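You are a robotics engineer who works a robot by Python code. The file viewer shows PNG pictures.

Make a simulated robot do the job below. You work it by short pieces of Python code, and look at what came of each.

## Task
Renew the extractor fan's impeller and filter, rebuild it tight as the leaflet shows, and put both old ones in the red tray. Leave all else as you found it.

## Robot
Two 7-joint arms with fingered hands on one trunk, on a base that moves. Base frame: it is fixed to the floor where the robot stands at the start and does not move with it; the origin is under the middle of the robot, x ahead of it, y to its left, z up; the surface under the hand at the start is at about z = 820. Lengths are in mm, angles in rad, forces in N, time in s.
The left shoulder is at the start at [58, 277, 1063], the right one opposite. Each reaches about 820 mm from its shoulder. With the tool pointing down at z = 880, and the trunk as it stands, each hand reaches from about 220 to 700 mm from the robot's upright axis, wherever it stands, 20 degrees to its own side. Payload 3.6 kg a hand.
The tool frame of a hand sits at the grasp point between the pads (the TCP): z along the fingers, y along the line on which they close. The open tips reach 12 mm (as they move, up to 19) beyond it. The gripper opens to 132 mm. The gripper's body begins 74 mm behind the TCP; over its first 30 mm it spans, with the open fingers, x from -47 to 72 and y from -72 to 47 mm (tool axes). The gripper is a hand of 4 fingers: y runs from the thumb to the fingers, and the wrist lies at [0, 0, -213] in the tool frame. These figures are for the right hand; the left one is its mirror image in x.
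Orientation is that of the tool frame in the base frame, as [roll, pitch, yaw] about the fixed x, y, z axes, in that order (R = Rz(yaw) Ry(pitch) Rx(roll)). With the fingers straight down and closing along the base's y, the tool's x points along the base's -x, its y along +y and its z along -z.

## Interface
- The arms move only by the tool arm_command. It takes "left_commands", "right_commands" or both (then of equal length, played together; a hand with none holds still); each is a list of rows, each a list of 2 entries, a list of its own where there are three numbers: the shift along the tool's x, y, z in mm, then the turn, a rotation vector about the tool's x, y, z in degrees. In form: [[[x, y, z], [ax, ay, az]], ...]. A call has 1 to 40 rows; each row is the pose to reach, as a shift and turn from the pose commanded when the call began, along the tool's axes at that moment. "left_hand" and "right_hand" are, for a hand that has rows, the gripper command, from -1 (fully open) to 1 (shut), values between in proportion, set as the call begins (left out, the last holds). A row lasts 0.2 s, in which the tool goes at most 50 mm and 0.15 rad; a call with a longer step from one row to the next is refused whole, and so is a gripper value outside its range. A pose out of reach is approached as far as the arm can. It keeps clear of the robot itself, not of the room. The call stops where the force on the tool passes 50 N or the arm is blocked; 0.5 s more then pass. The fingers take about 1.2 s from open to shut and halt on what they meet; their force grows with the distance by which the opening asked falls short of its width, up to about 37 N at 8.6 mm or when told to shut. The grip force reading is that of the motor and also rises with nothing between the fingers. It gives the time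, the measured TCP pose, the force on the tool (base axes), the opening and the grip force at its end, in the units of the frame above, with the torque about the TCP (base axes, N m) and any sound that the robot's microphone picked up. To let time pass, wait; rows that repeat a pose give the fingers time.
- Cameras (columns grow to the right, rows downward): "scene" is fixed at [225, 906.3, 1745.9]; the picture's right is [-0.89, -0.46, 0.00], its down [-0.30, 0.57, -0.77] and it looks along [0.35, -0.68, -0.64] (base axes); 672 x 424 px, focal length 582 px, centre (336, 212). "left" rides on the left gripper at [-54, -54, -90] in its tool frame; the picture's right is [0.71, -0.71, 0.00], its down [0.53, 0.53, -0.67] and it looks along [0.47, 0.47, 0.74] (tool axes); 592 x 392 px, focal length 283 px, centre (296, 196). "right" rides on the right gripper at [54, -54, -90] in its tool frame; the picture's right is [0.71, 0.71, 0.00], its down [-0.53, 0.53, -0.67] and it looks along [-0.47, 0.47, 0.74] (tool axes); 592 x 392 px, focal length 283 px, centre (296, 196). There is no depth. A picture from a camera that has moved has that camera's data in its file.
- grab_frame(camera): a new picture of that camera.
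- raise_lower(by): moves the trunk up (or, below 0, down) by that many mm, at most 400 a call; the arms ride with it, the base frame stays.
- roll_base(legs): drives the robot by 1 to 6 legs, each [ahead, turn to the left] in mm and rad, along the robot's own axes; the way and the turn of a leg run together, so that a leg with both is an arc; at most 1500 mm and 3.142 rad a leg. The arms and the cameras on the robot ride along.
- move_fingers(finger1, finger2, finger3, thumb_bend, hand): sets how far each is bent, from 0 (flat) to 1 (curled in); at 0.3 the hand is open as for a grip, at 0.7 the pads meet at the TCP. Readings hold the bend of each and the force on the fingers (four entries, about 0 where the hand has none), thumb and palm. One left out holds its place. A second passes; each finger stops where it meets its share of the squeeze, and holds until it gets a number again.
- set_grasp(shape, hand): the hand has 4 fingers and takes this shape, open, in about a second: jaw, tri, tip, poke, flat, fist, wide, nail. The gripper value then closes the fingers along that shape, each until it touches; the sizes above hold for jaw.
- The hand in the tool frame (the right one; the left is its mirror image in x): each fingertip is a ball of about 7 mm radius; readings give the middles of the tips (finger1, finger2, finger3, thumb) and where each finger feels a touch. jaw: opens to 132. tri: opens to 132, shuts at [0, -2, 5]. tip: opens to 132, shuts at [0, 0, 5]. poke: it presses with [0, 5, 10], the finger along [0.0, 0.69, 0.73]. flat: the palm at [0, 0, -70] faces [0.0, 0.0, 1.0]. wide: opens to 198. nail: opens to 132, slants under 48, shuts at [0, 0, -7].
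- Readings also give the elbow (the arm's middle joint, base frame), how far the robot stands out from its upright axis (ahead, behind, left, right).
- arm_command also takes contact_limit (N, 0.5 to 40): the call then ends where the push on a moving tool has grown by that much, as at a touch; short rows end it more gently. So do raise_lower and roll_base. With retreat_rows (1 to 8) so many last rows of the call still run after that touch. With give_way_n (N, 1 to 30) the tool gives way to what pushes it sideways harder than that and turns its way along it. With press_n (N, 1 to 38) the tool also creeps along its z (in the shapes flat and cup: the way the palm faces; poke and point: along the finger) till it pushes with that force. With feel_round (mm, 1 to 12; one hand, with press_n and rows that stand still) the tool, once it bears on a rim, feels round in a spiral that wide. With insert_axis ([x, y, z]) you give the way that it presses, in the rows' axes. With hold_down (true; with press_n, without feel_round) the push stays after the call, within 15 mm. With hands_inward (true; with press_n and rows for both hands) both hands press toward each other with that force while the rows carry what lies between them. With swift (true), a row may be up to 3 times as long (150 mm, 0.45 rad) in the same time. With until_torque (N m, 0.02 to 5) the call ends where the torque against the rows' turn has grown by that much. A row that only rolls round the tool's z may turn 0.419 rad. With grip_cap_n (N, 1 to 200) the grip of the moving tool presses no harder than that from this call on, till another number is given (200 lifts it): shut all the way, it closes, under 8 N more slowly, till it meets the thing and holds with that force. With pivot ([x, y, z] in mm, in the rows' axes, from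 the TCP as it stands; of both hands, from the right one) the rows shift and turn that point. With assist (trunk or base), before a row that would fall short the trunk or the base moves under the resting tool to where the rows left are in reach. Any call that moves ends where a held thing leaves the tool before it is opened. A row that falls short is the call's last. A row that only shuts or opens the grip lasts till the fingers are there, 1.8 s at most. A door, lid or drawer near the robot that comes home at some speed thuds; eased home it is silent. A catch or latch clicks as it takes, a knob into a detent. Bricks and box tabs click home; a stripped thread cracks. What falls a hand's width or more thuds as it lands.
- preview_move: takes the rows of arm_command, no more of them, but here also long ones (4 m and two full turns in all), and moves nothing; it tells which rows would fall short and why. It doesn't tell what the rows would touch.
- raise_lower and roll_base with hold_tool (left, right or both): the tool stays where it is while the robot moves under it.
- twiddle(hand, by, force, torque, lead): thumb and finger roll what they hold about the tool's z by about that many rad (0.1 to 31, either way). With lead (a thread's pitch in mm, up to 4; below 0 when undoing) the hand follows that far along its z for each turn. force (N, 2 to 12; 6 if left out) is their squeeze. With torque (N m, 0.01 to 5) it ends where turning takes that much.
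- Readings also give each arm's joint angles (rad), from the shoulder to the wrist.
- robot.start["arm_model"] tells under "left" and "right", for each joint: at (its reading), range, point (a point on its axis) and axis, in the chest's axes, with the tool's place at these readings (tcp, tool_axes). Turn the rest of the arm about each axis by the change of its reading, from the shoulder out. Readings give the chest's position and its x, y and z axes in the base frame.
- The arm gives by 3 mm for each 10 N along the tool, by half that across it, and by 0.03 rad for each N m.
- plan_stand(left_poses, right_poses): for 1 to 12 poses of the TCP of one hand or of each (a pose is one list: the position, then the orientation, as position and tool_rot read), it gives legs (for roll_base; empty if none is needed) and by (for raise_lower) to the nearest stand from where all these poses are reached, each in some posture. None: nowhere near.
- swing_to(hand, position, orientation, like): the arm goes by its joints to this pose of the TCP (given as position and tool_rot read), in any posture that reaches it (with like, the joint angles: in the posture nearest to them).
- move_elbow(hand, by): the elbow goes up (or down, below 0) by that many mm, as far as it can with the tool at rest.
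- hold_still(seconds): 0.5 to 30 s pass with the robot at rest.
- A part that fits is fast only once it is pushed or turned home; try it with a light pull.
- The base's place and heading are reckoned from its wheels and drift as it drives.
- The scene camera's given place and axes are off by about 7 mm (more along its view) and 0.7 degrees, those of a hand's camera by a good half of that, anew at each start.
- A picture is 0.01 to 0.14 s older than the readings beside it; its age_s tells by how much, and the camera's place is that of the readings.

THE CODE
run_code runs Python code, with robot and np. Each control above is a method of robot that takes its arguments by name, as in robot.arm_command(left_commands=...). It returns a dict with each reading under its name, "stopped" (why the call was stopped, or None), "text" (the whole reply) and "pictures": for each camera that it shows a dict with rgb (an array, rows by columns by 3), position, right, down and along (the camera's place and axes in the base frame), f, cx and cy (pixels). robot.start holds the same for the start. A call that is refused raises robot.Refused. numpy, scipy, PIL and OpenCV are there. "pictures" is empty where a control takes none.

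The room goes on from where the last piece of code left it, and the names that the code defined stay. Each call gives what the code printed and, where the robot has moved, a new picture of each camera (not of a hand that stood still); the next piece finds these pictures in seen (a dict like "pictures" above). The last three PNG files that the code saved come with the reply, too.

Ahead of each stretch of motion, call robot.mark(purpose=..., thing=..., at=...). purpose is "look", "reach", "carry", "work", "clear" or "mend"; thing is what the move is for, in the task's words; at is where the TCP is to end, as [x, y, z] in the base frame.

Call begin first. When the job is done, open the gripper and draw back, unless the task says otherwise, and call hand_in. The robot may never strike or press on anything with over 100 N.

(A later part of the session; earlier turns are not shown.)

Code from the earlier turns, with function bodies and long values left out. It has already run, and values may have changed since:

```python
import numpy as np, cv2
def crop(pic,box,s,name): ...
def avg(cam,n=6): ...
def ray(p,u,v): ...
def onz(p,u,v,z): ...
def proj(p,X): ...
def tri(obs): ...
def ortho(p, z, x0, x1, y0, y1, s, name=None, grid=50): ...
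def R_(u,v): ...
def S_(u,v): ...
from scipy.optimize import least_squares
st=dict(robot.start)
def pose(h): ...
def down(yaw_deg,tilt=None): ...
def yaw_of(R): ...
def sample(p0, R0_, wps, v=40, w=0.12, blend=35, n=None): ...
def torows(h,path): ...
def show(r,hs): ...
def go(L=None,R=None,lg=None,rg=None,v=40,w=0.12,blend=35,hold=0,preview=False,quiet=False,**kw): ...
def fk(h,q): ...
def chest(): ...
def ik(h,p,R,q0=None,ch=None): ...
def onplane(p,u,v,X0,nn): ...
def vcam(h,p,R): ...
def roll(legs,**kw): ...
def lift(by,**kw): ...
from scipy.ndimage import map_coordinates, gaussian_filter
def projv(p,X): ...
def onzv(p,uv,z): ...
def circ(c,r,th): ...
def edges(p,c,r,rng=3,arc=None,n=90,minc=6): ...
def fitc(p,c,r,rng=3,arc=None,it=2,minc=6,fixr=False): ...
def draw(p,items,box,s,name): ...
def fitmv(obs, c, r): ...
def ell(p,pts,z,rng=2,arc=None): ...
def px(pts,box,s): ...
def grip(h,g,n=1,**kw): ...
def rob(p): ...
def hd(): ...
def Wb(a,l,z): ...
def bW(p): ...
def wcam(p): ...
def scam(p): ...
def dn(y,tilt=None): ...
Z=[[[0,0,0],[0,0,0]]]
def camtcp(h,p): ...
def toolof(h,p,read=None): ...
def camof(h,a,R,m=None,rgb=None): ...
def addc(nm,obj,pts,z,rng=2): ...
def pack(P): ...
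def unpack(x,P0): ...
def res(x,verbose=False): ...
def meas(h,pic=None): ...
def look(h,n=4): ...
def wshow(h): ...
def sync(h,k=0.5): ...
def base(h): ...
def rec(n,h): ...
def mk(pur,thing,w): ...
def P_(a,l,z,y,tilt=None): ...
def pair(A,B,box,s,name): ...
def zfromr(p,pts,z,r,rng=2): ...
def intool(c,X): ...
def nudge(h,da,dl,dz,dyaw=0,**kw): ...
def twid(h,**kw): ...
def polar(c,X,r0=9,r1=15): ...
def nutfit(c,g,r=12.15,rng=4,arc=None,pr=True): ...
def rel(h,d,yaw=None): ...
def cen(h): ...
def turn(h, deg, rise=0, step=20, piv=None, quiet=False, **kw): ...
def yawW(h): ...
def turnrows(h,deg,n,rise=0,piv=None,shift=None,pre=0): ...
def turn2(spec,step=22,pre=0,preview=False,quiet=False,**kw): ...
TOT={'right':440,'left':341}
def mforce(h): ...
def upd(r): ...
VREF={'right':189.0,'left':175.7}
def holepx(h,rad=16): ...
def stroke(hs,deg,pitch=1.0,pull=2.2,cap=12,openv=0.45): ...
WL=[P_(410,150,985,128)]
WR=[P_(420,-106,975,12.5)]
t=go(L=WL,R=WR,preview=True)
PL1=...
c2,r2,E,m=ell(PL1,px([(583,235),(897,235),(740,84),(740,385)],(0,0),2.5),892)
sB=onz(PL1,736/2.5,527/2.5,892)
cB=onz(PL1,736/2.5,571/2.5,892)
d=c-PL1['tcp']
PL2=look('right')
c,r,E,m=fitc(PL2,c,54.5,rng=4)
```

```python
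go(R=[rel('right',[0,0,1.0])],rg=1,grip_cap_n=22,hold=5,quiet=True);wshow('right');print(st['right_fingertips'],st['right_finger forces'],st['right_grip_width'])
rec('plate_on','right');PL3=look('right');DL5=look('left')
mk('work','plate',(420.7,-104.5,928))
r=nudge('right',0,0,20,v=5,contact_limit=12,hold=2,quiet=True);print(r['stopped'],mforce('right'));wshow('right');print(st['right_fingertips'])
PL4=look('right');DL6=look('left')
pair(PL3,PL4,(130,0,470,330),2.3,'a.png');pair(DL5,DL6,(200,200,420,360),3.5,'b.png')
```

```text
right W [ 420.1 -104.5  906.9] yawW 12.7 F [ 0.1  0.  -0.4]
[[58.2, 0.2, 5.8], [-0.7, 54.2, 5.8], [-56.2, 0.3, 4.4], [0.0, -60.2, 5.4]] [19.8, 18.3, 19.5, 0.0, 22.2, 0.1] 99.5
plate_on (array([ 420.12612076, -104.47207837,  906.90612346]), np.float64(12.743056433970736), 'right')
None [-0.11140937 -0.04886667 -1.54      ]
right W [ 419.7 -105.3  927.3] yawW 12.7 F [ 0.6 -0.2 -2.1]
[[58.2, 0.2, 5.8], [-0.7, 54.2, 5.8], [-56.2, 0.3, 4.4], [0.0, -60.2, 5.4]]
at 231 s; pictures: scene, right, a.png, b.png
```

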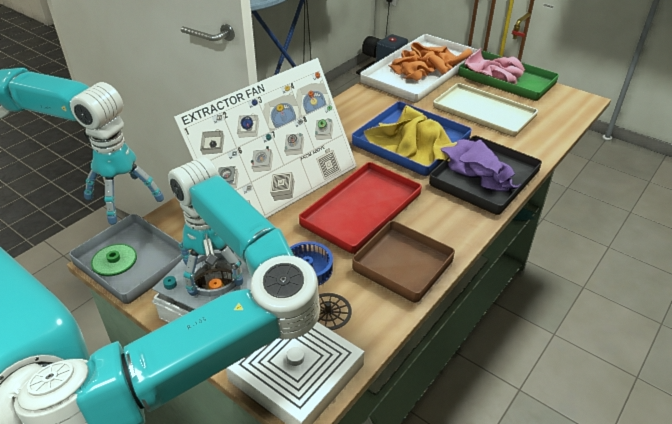

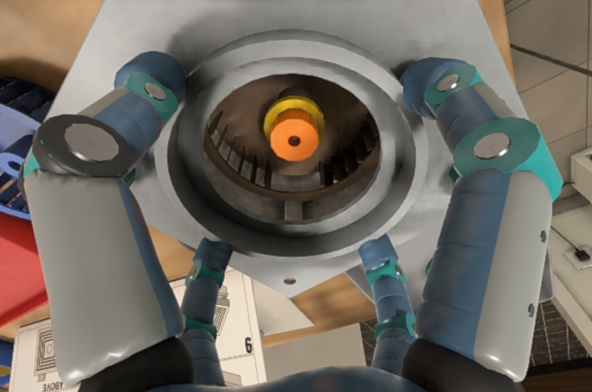

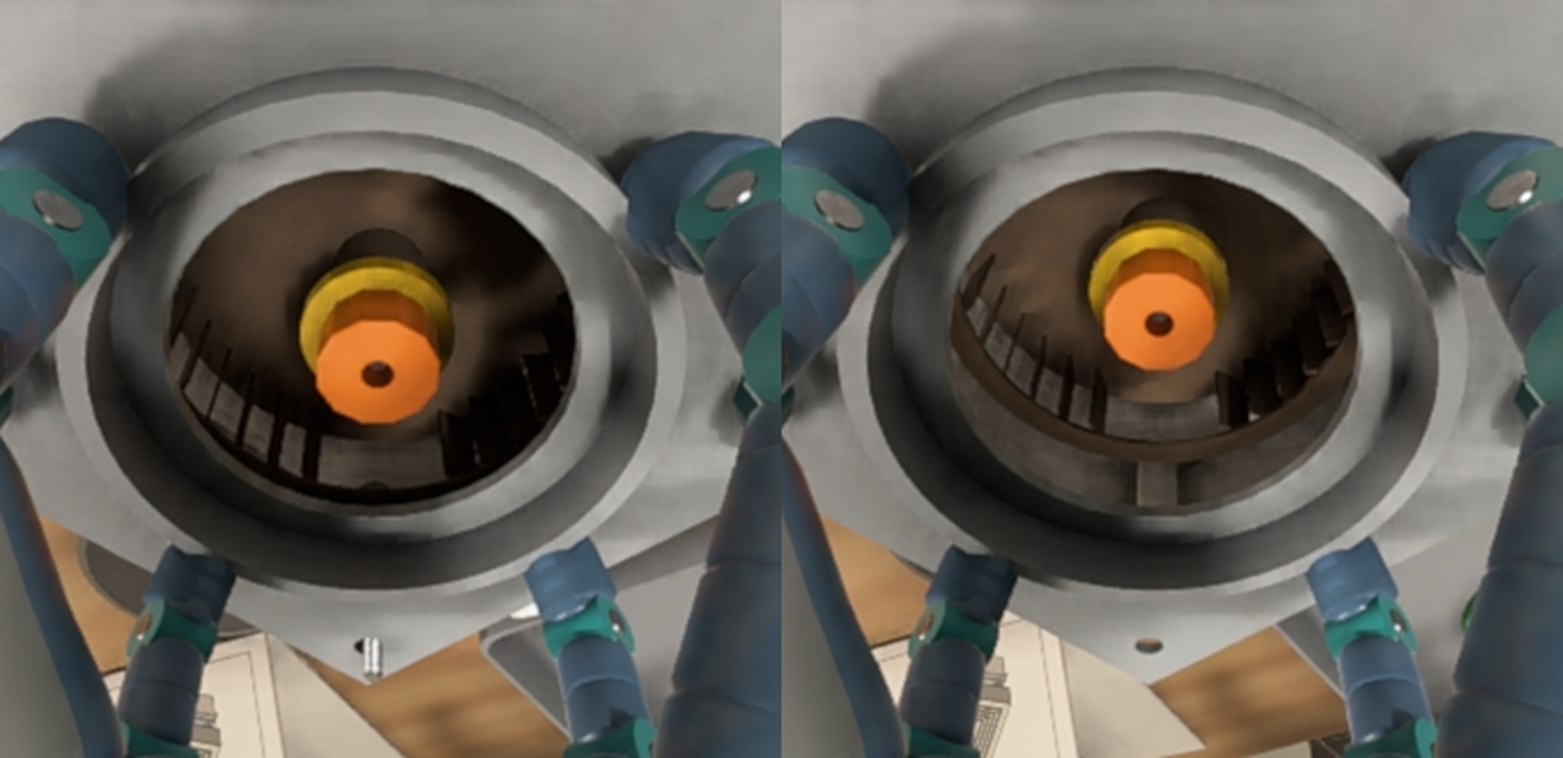

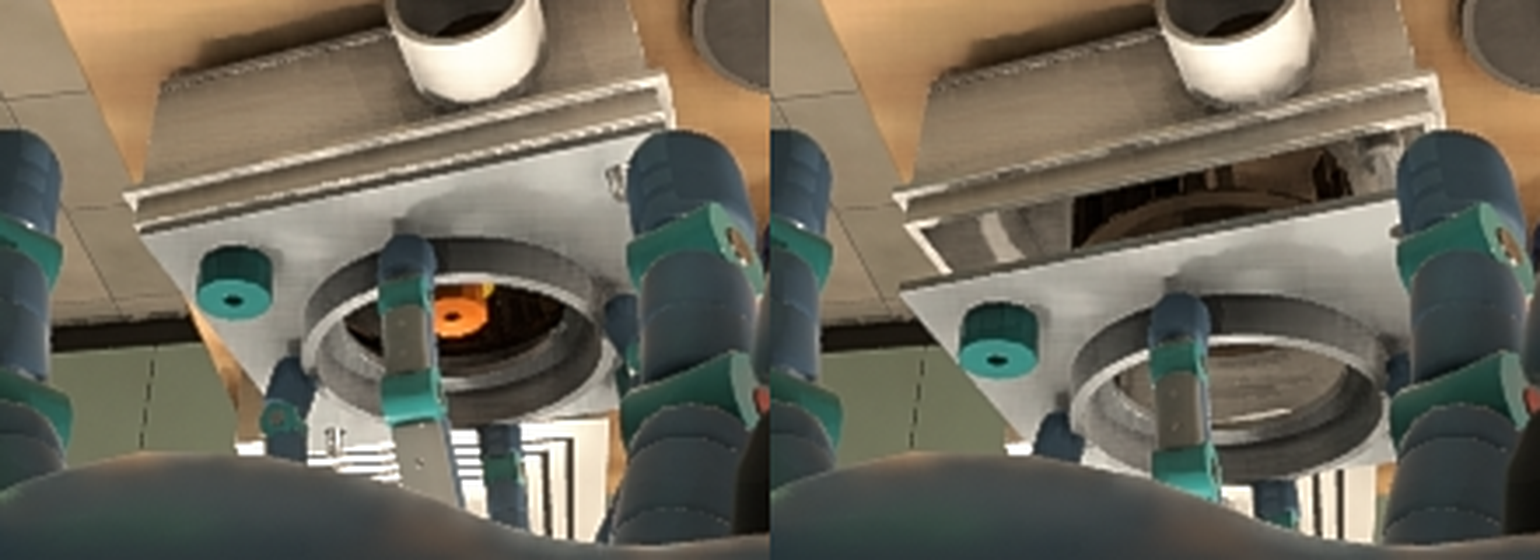

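```python
W=[P_(420,-108,940,12.5),P_(402,-336,936,4),P_(402,-336,892,4)]
t=go(R=W,preview=True,v=22,blend=20)
if 'every row' in t:
    mk('carry','plate',(402,-336,882))
    go(R=W,v=22,blend=20,quiet=True)
    r=go(R=[P_(402,-336,873,4)],v=4,contact_limit=3.5,quiet=True);print(r['stopped']);wshow('right')
    DL7=look('left');S9=avg('scene',4)
    crop(DL7,(200,200,420,360),6,'b.png');crop(S9,(145,232,290,360),8,'a.png')
```

```text
every row is in reach
right fingertips at the last pose, as now bent (base frame): [[601.0, 427.0, 885.0], [644.0, 361.0, 885.0], [581.0, 316.0, 887.0], [532.0, 381.0, 886.0]]
stopped in row 5 (right hand): the force on the tool changed by as much as was asked; the commanded pose now lies on the row's line, as far along as the tool got
right W [ 400.8 -335.7  885. ] yawW 4.0 F [-0.2 -0.4  0.8]
at 236 s; pictures: scene, right, b.png, a.png
```

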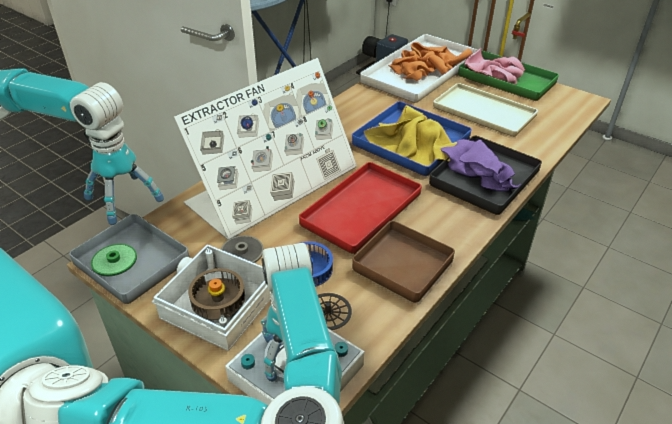

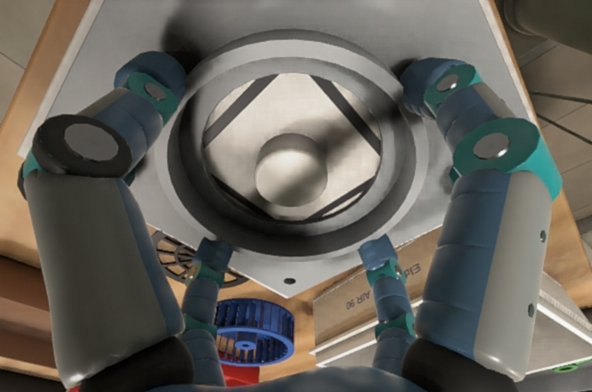

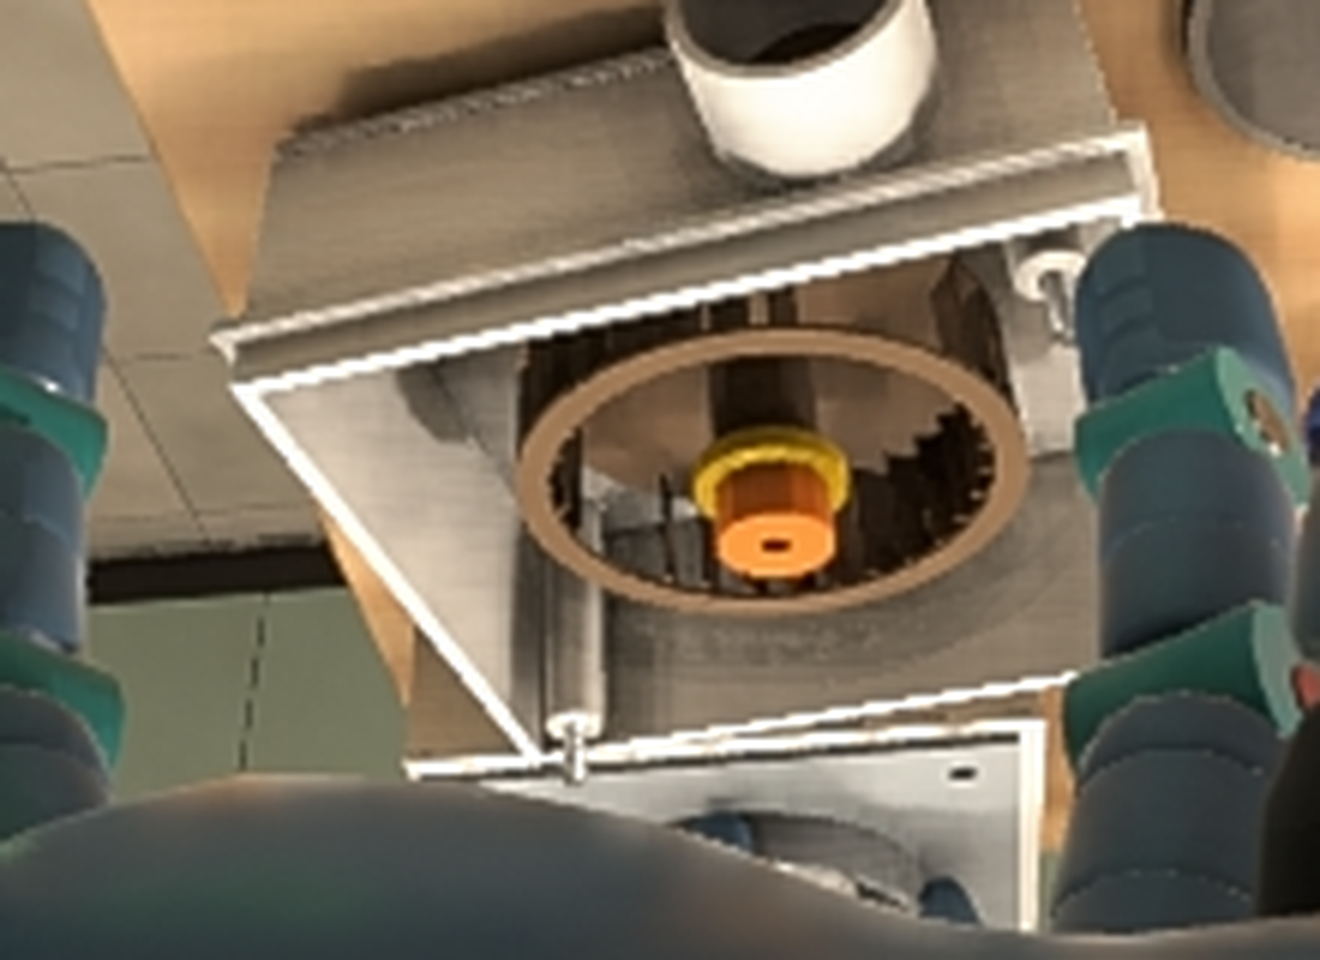

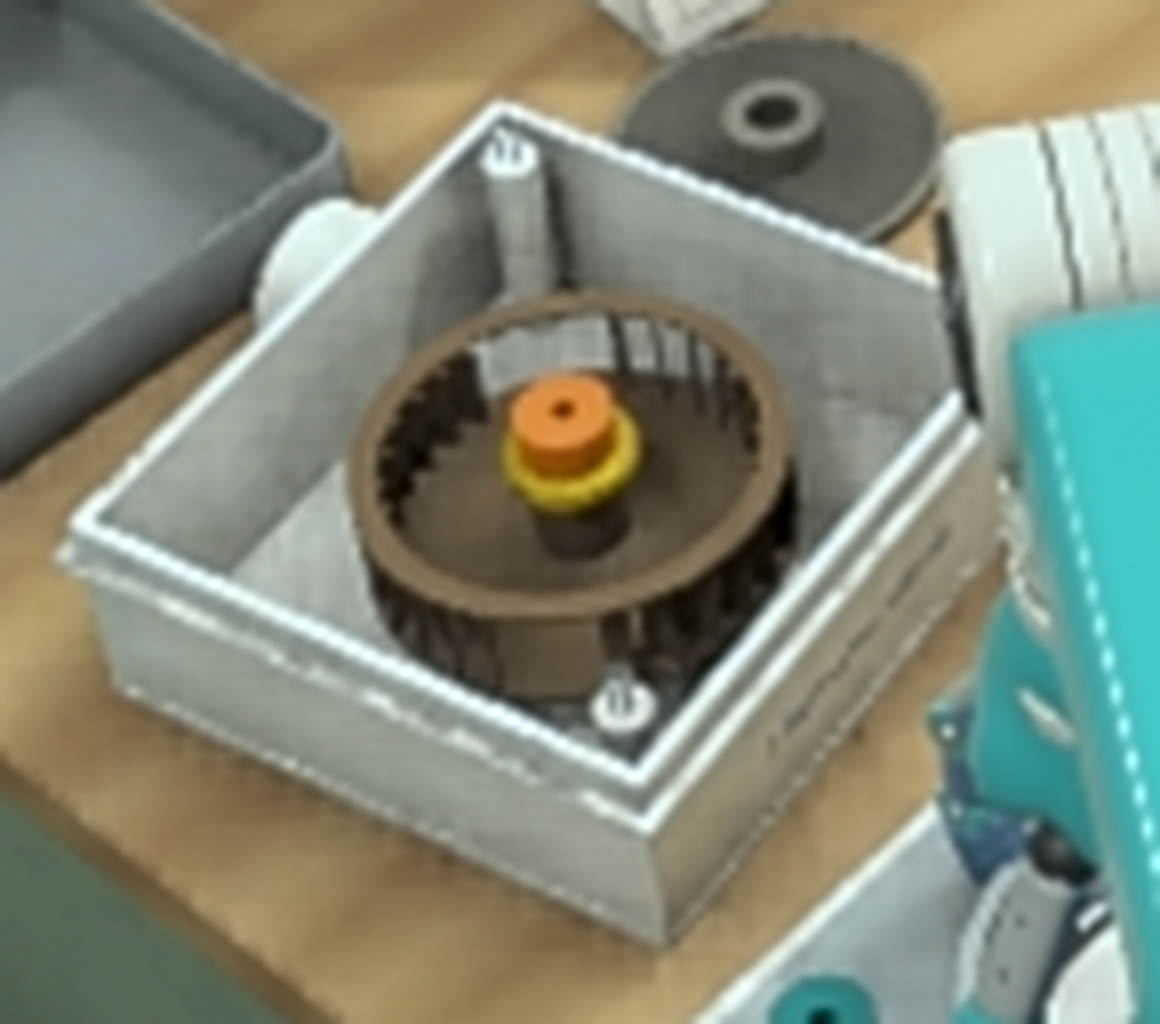

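```python
rec('plate_off','right');PL5=look('right')
mk('clear','plate',(402,-336,960))
grip('right',-1);PL6=look('right')
WR=[P_(401,-336,925,4),P_(405,-335,975,40)]
WL=[P_(418,-40,975,112),P_(420,-105.5,935,105)]
t=go(L=WL,R=WR,preview=True)
if 'every row' in t:
    mk('reach','impeller nut',(420,-105.5,935))
    go(L=WL,R=WR,lg=0.4,v=32,quiet=True);sync('left');sync('right');wshow('left')
    O1=look('left');OR1=look('right')
    crop(O1,(100,0,500,280),3.6,'a.png')
```

```text
plate_off (array([ 400.80686167, -335.65309659,  884.95132473]), np.float64(4.01934657634672), 'right')
stopped: None t 237.3
right [590.  371.7 884.5] yaw -100.1 z [-0.005  0.001 -1.   ] F [0.0, 0.8, 0.2] T [-0.03, -0.01, 0.04] w 132.1 gf 0.1 ff [0.0, 0.0, 0.0, 0.0, 0.0, 0.1] q [ 1.26  1.45 -1.07  2.09  1.69 -1.54 -0.71]
  | right joints allow a turn about the tool's z of: [3.665, -2.269]
[[72.1, -0.9, 4.7], [-0.1, 72.8, 5.4], [-72.3, 0.1, 5.6], [0.0, -73.4, 4.5]]
every row is in reach
left fingertips at the last pose, as now bent (base frame): [[882.0, 297.0, 928.0], [808.0, 369.0, 928.0], [737.0, 296.0, 928.0], [810.0, 223.0, 929.0]]
right fingertips at the last pose, as now bent (base frame): [[559.0, 432.0, 969.0], [657.0, 398.0, 968.0], [623.0, 301.0, 969.0], [525.0, 335.0, 969.0]]
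left W [ 419.1 -106.5  933.6] yawW 104.9 F [-0.4  0.2  1.4]
at 240 s; pictures: scene, right, left, a.png
```

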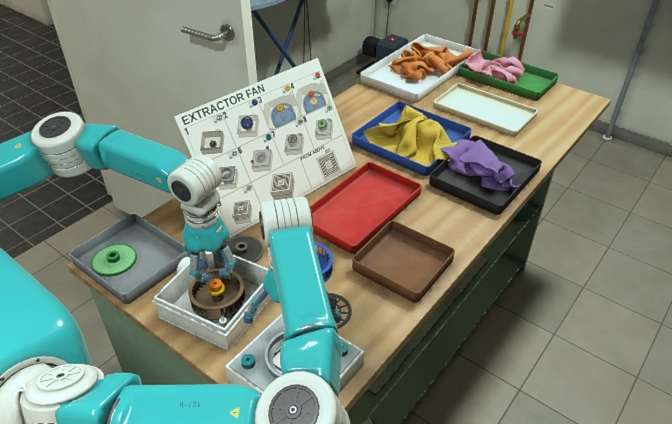

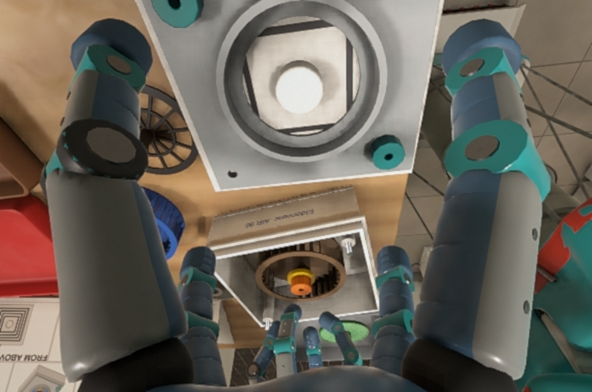

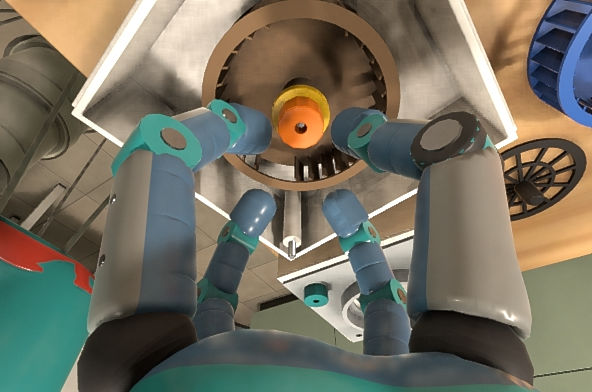

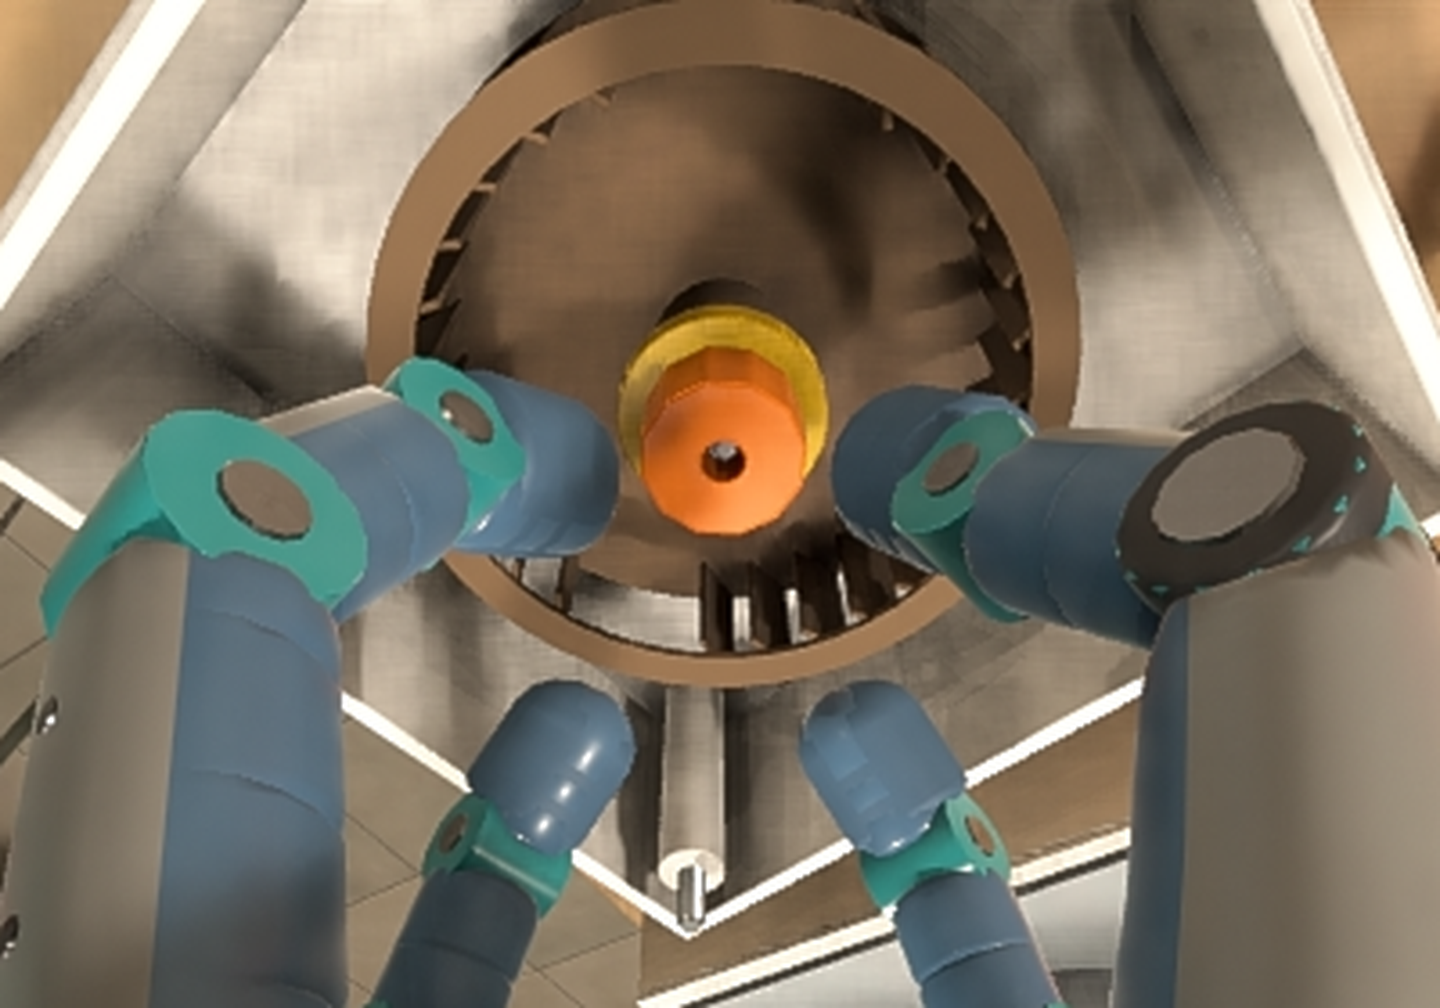

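```python
c,E,m=zfromr(O1,px([(367,345),(1081,345),(722,686),(500,75)],(100,0),3.6),872,54.7);print('rim',c,m)
for z in (887,889,891):
    c,r,E,m=ell(O1,px([(642,455),(806,455),(724,382),(724,535)],(100,0),3.6),z);print('nut',c,r,m)
for z in (874,877):
    X=onzv(O1,px([(620,415),(828,415),(724,320),(655,345),(795,347)],(100,0),3.6),z);s=least_squares(lambda a:np.hypot(X[:,0]-a[0],X[:,1]-a[1])-a[2],[420,-105,16]);print('washer',z,s.x)
print(tri([(O1,100+724/3.6,460/3.6),(DL7,200+776/6,200+545/6)]))
print('right views',tri([(PL1,740/2.5,256/2.5),(PL2,735/2.5,409/2.5),(OR1,301,290)]))
for z in (887,889): 
    c,r,E,m=ell(PL2,px([(668,408),(803,408),(736,349),(736,464)],(0,0),2.5),z);print('nut R',c,r,m)
crop(OR1,(200,180,400,350),6,'a.png')
```

```text
rim [ 420.33183052 -107.54096189  875.37102117] 0.10279662092289144
nut [ 419.87496131 -108.55035199  887.        ] 12.35017584341361 0.19215976502534815
nut [ 420.3781708  -107.61320904  889.        ] 12.172844190760753 0.18930882739942945
nut [ 420.88151566 -106.68047672  891.        ] 11.992551078764327 0.18676425493717108
washer 874 [ 419.84391194 -108.80348304   16.44219311]
washer 877 [ 420.53236675 -107.51684373   16.11460163]
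(array([ 419.27415273, -108.07750975,  888.06194007]), [array([-1.4,  1.4]), array([ 0.7, -0.4])])
right views (array([ 419.84174327, -105.53515752,  890.41737071]), [array([ 0.5, -0.6]), array([0.2, 0. ]), array([-0.4,  0.1])])
nut R [ 421.41014444 -103.14963766  887.        ] 12.701374800229399 0.09439307661710483
nut R [ 420.64048572 -104.32957678  889.        ] 12.468434156066648 0.09262905053048076
at 240 s; pictures: a.png
```

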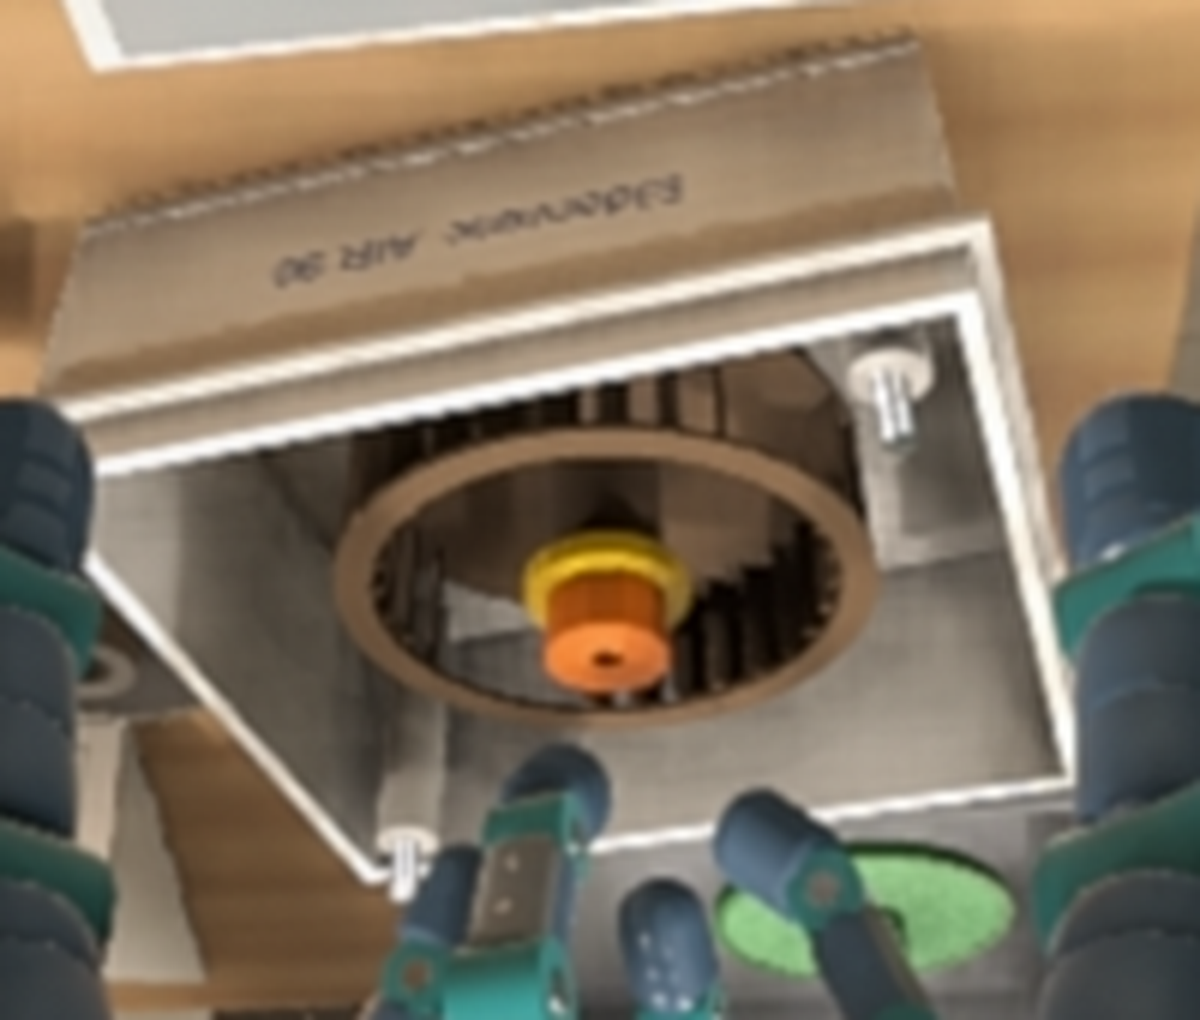

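```python
d=np.array([420.4,-107.6,890.3])-O1['tcp']
mk('reach','impeller nut',(420.4,-107.6,890.3))
go(L=[rel('left',[d[0],d[1],-22]),rel('left',d)],v=14,blend=8,quiet=True);wshow('left')
O2=look('left');c1,X,_=nutfit(O2,[420.4,-107.6,889],rng=3)
e=(c1+X)/2-O2['tcp'];print(e)
go(L=[rel('left',[e[0],e[1],np.clip(e[2]+2.5,-1.5,1.5)])],lg=1,grip_cap_n=25,hold=5,quiet=True);wshow('left');print(cen('left'),holepx('left'))
O3=look('left');OR2=look('right');rec('onut_on','left')
mk('work','impeller nut',(420.4,-107.6,890.3))
r=turn2({'left':dict(deg=40,rise=0.1,piv=cen('left')*.8)},step=3,until_torque=0.5)
O4=look('left');OR3=look('right')
pair(O3,O4,(170,20,430,300),3,'a.png');pair(OR2,OR3,(200,180,400,350),3.8,'b.png')
```

```text
left W [ 420.8 -106.8  890.3] yawW 105.0 F [0.7 0.3 0.1]
nut [ 420.67 -106.36  889.  ] r 12.16 res 0.12 | by size [ 420.7  -106.3   889.08] tool [-0.5   0.03  1.32] [-0.55 -0.01  1.25] px [297.5 177.7]
[-0.1383555   0.51361159 -1.28283622]
left W [ 421.5 -105.5  890.6] yawW 105.1 F [ 0.2 -0.  -1.6]
[0.2  1.85 0.  ] [297.73728814 178.63559322]
onut_on (array([ 421.46523507, -105.4695116 ,  890.56056214]), np.float64(105.10736438985799), 'left')
stopped None t 247.1 []
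left W [ 420.5 -104.9  890.9] yawW 144.9 F [ 0.4 -0.5 -0.2]
  T [0.04, 0.0, -0.01] w 18.9 q7 2.37 cen [0.2 1.1 0. ]
at 247 s; pictures: scene, left, a.png, b.png
```

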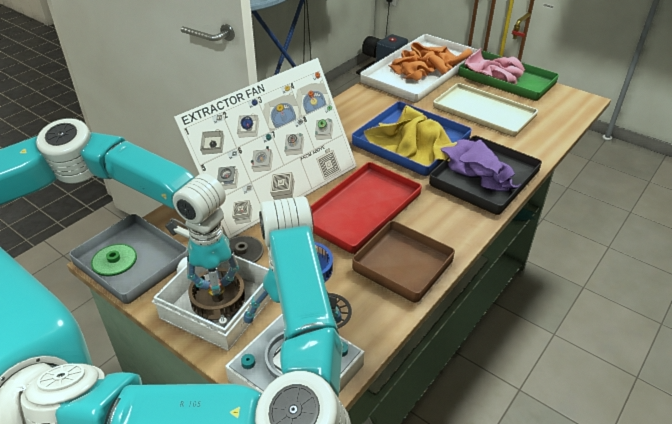

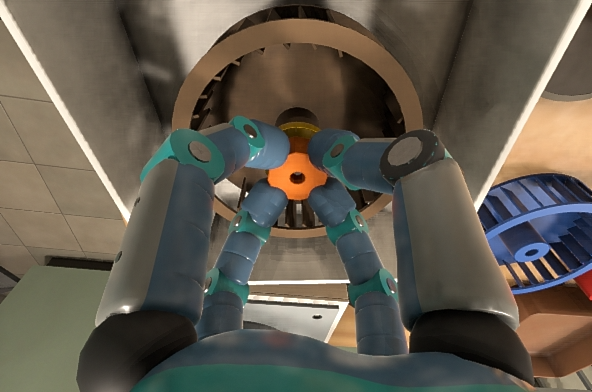

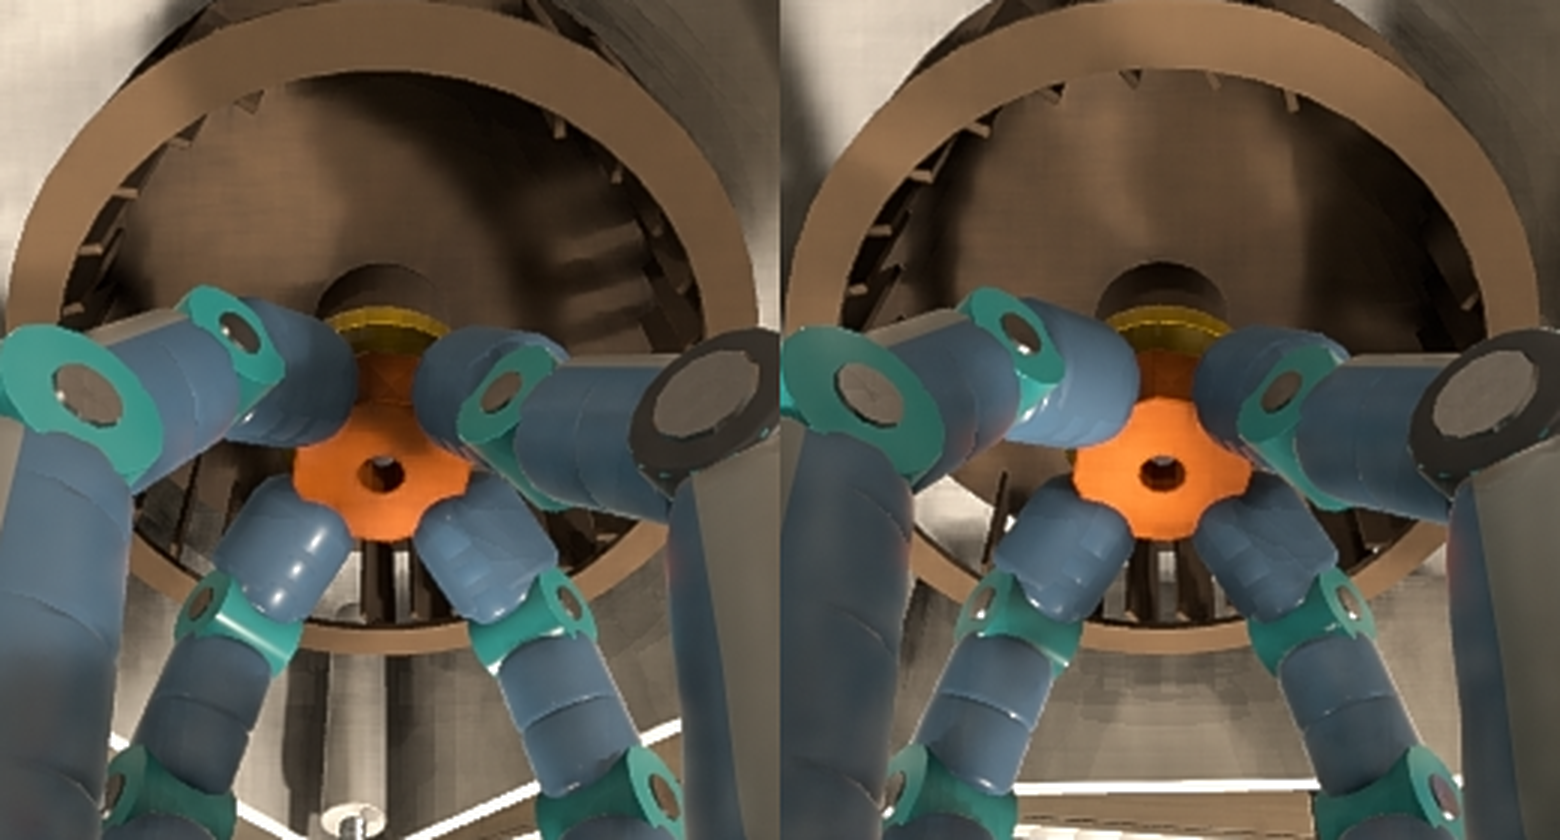

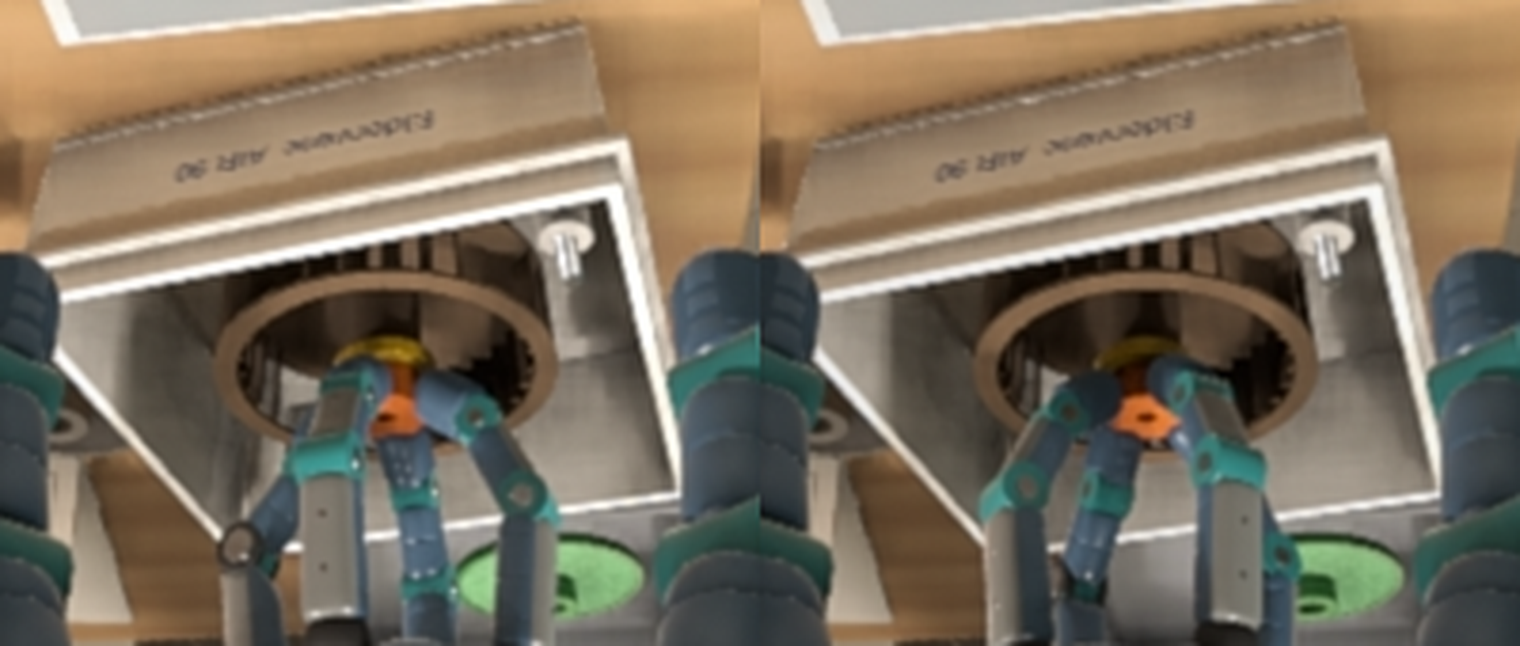

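```python
def holepx(h,rad=16):
    p=robot.grab_frame(camera=h)['pictures'][h]['rgb'].astype(float); u0={'right':296,'left':299}[h]; v0=int(VREF[h])
    w=gaussian_filter(p[v0-rad:v0+rad,u0-rad:u0+rad].max(-1),1); med=np.percentile(w,75); m=(w<med*.58)
    from scipy.ndimage import label,center_of_mass
    lb,n=label(m); best=None
    for i in range(1,n+1):
        cy,cx=center_of_mass(lb==i); a=(lb==i).sum(); d=np.hypot(cy-rad,cx-rad)
        if 60<a<260 and d<9 and(best is None or d<best[0]): best=(d,cx+u0-rad+.5,cy+v0-rad+.5)
    return None if best is None else np.array(best[1:]).round(1)
turn2({'left':dict(deg=30,rise=0.1,piv=cen('left')*.8)},step=15,quiet=True)
TOT['left']=70;VREF['left']=176.5
for k in range(6):
    r=stroke(['left'],325,pitch=1.15,pull=2.2)
    if r.get('stopped') or -mforce('left')[2]<1.3: break
O5=look('left');OR4=look('right')
crop(O5,(170,20,430,300),3,'a.png');pair(OR2,OR4,(200,180,400,350),3.8,'b.png')
```

```text
left tot 395 pos [ 419.4 -107.4  892.2] F [ 1.1 -1.3 -5.7] Tz -0.03 w 20.3 cen [-0.2  0.   0. ] hole None
None []
left tot 720 pos [ 419.9 -105.7  893.3] F [-0.3 -2.  -4.6] Tz -0.04 w 20.5 cen [ 0.5 -0.   0. ] hole None
None []
left tot 1045 pos [ 420.4 -106.9  895.2] F [-0.2 -0.8 -5.2] Tz -0.03 w 17.4 cen [-0.5 -0.3  0. ] hole None
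None []
left tot 1370 pos [ 420.4 -106.   896.6] F [-3.   0.1 -2.7] Tz -0.05 w 18.2 cen [0.  0.9 0. ] hole None
None []
left tot 1695 pos [ 419.6 -106.5  900.9] F [-2.8  2.7  0.3] Tz 0.02 w 19.1 cen [0.8 1.3 0. ] hole None
None []
at 299 s; pictures: scene, left, a.png, b.png
```

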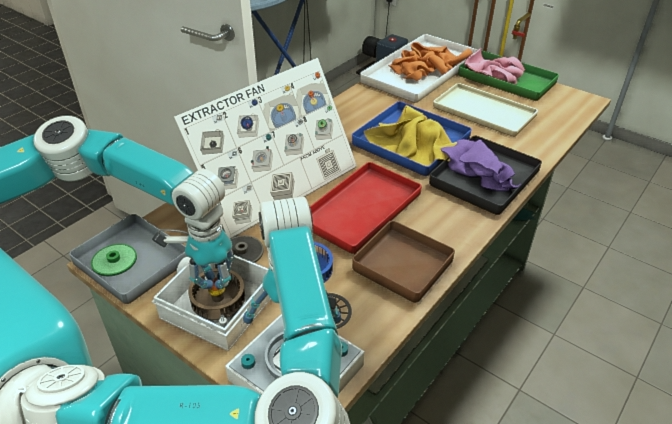

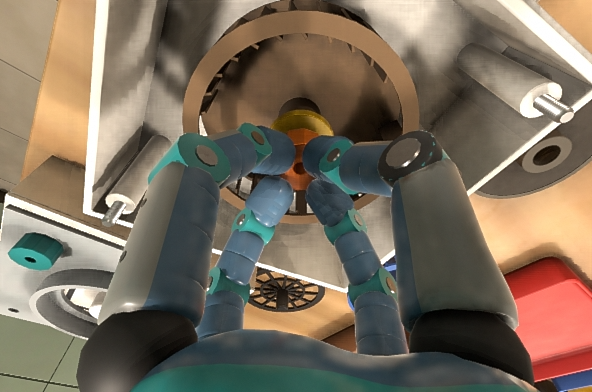

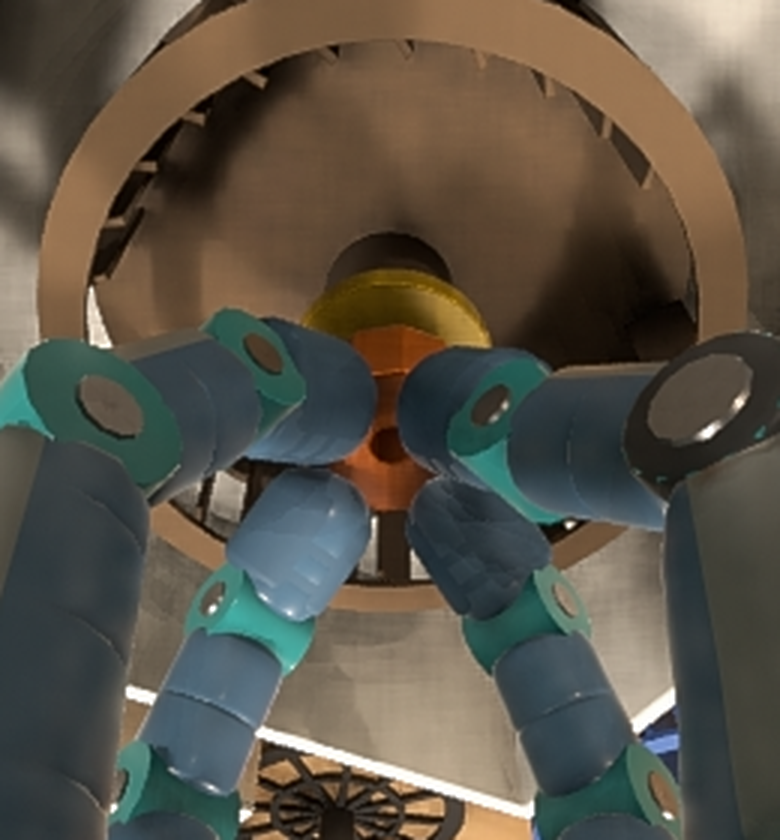

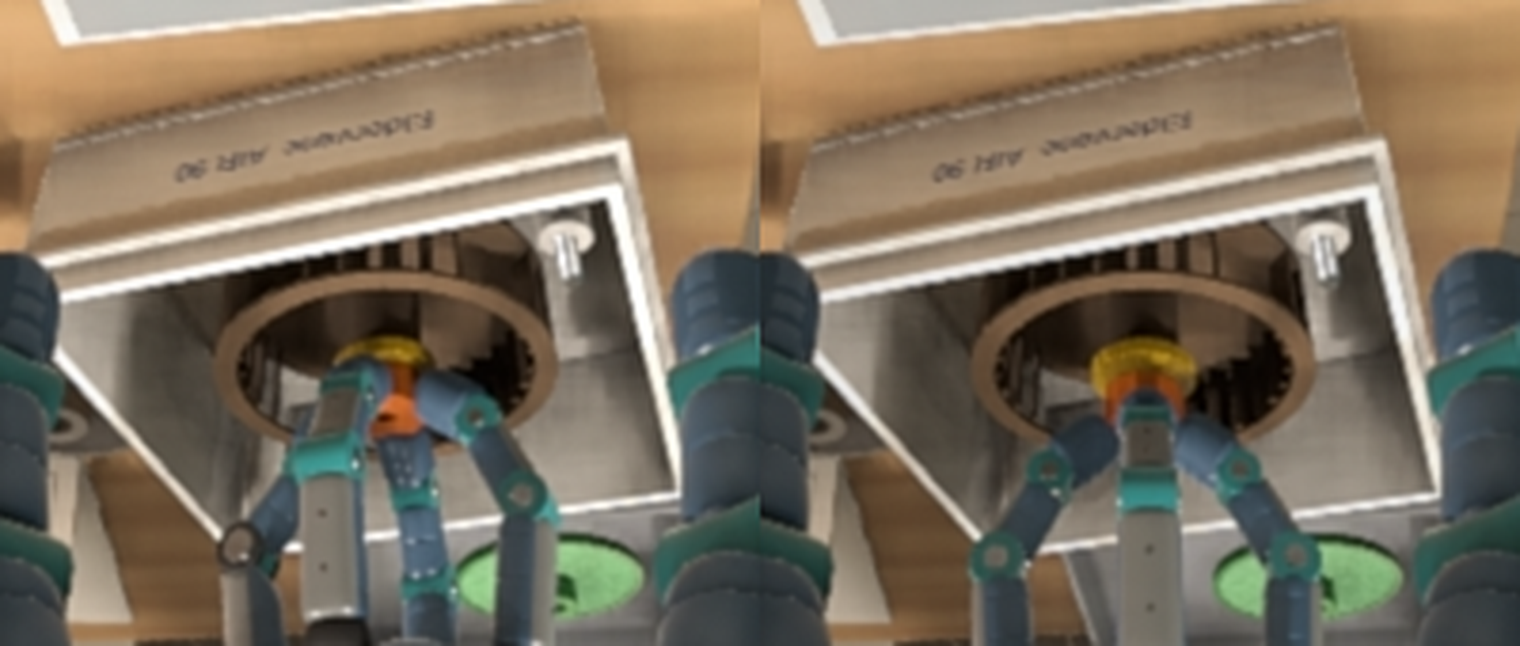

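```python
for z in (891,893,895): print(z,onz(O5,299.3,168.3,z).round(1))
mk('mend','impeller nut',(420,-106.4,895))
F=mforce('left')
go(L=[rel('left',[0,0,0])],lg=0.48,quiet=True)
O6=look('left');c1,X,_=nutfit(O6,[420,-106.4,893],rng=4)
e=(c1+X)/2-O6['tcp'];print(e)
go(L=[rel('left',[e[0]*.7,e[1]*.7,np.clip(e[2]+1.3,-8,0)])],v=8,quiet=True)
grip('left',1,grip_cap_n=14);print(cen('left'))
O7=look('left');rec('onut_free','left')
mk('work','impeller nut',(420,-106.4,905))
r=nudge('left',0,0,12,v=3,contact_limit=5,quiet=True);print(r['stopped']);wshow('left')
O8=look('left');OR5=look('right')
pair(O7,O8,(170,20,430,300),3,'a.png');pair(OR4,OR5,(200,180,400,350),3.8,'b.png')
```

```text
891 [ 420.7 -107.   891. ]
893 [ 419.8 -105.9  893. ]
895 [ 418.8 -104.8  895. ]
nut [ 420.05 -106.83  893.  ] r 12.20 res 0.14 | by size [ 419.85 -106.6   893.42] tool [-0.62 -1.26  8.6 ] [-0.83 -1.47  8.19] px [299.4 165.3]
[-0.57616388  1.47376893 -8.39066525]
stopped: None t 302.6
left [808.6 296.3 894.2] yaw 70.6 z [ 0.005 -0.006 -1.   ] F [-0.1, 0.2, -0.7] T [0.02, -0.02, 0.04] w 18.5 gf 13.9 ff [8.7, 9.6, 9.5, 0.0, 9.9, 0.0] q [ 1.89  0.13 -1.4   1.18 -1.35  1.49  2.89]
  | left joints allow a turn about the tool's z of: [5.76, 0.0]
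[[-16.2, -0.3, 5.0], [0.4, 15.8, 5.0], [15.2, -0.2, 5.7], [0.4, -15.2, 4.7]]
[-0.5  0.3  0. ]
onut_free (array([ 419.97905796, -105.97060217,  894.39546749]), np.float64(174.81608064121485), 'left')
None
left W [ 419.9 -105.5  905.3] yawW 174.8 F [-0.1 -0.1 -0.5]
at 304 s; pictures: scene, left, a.png, b.png
```

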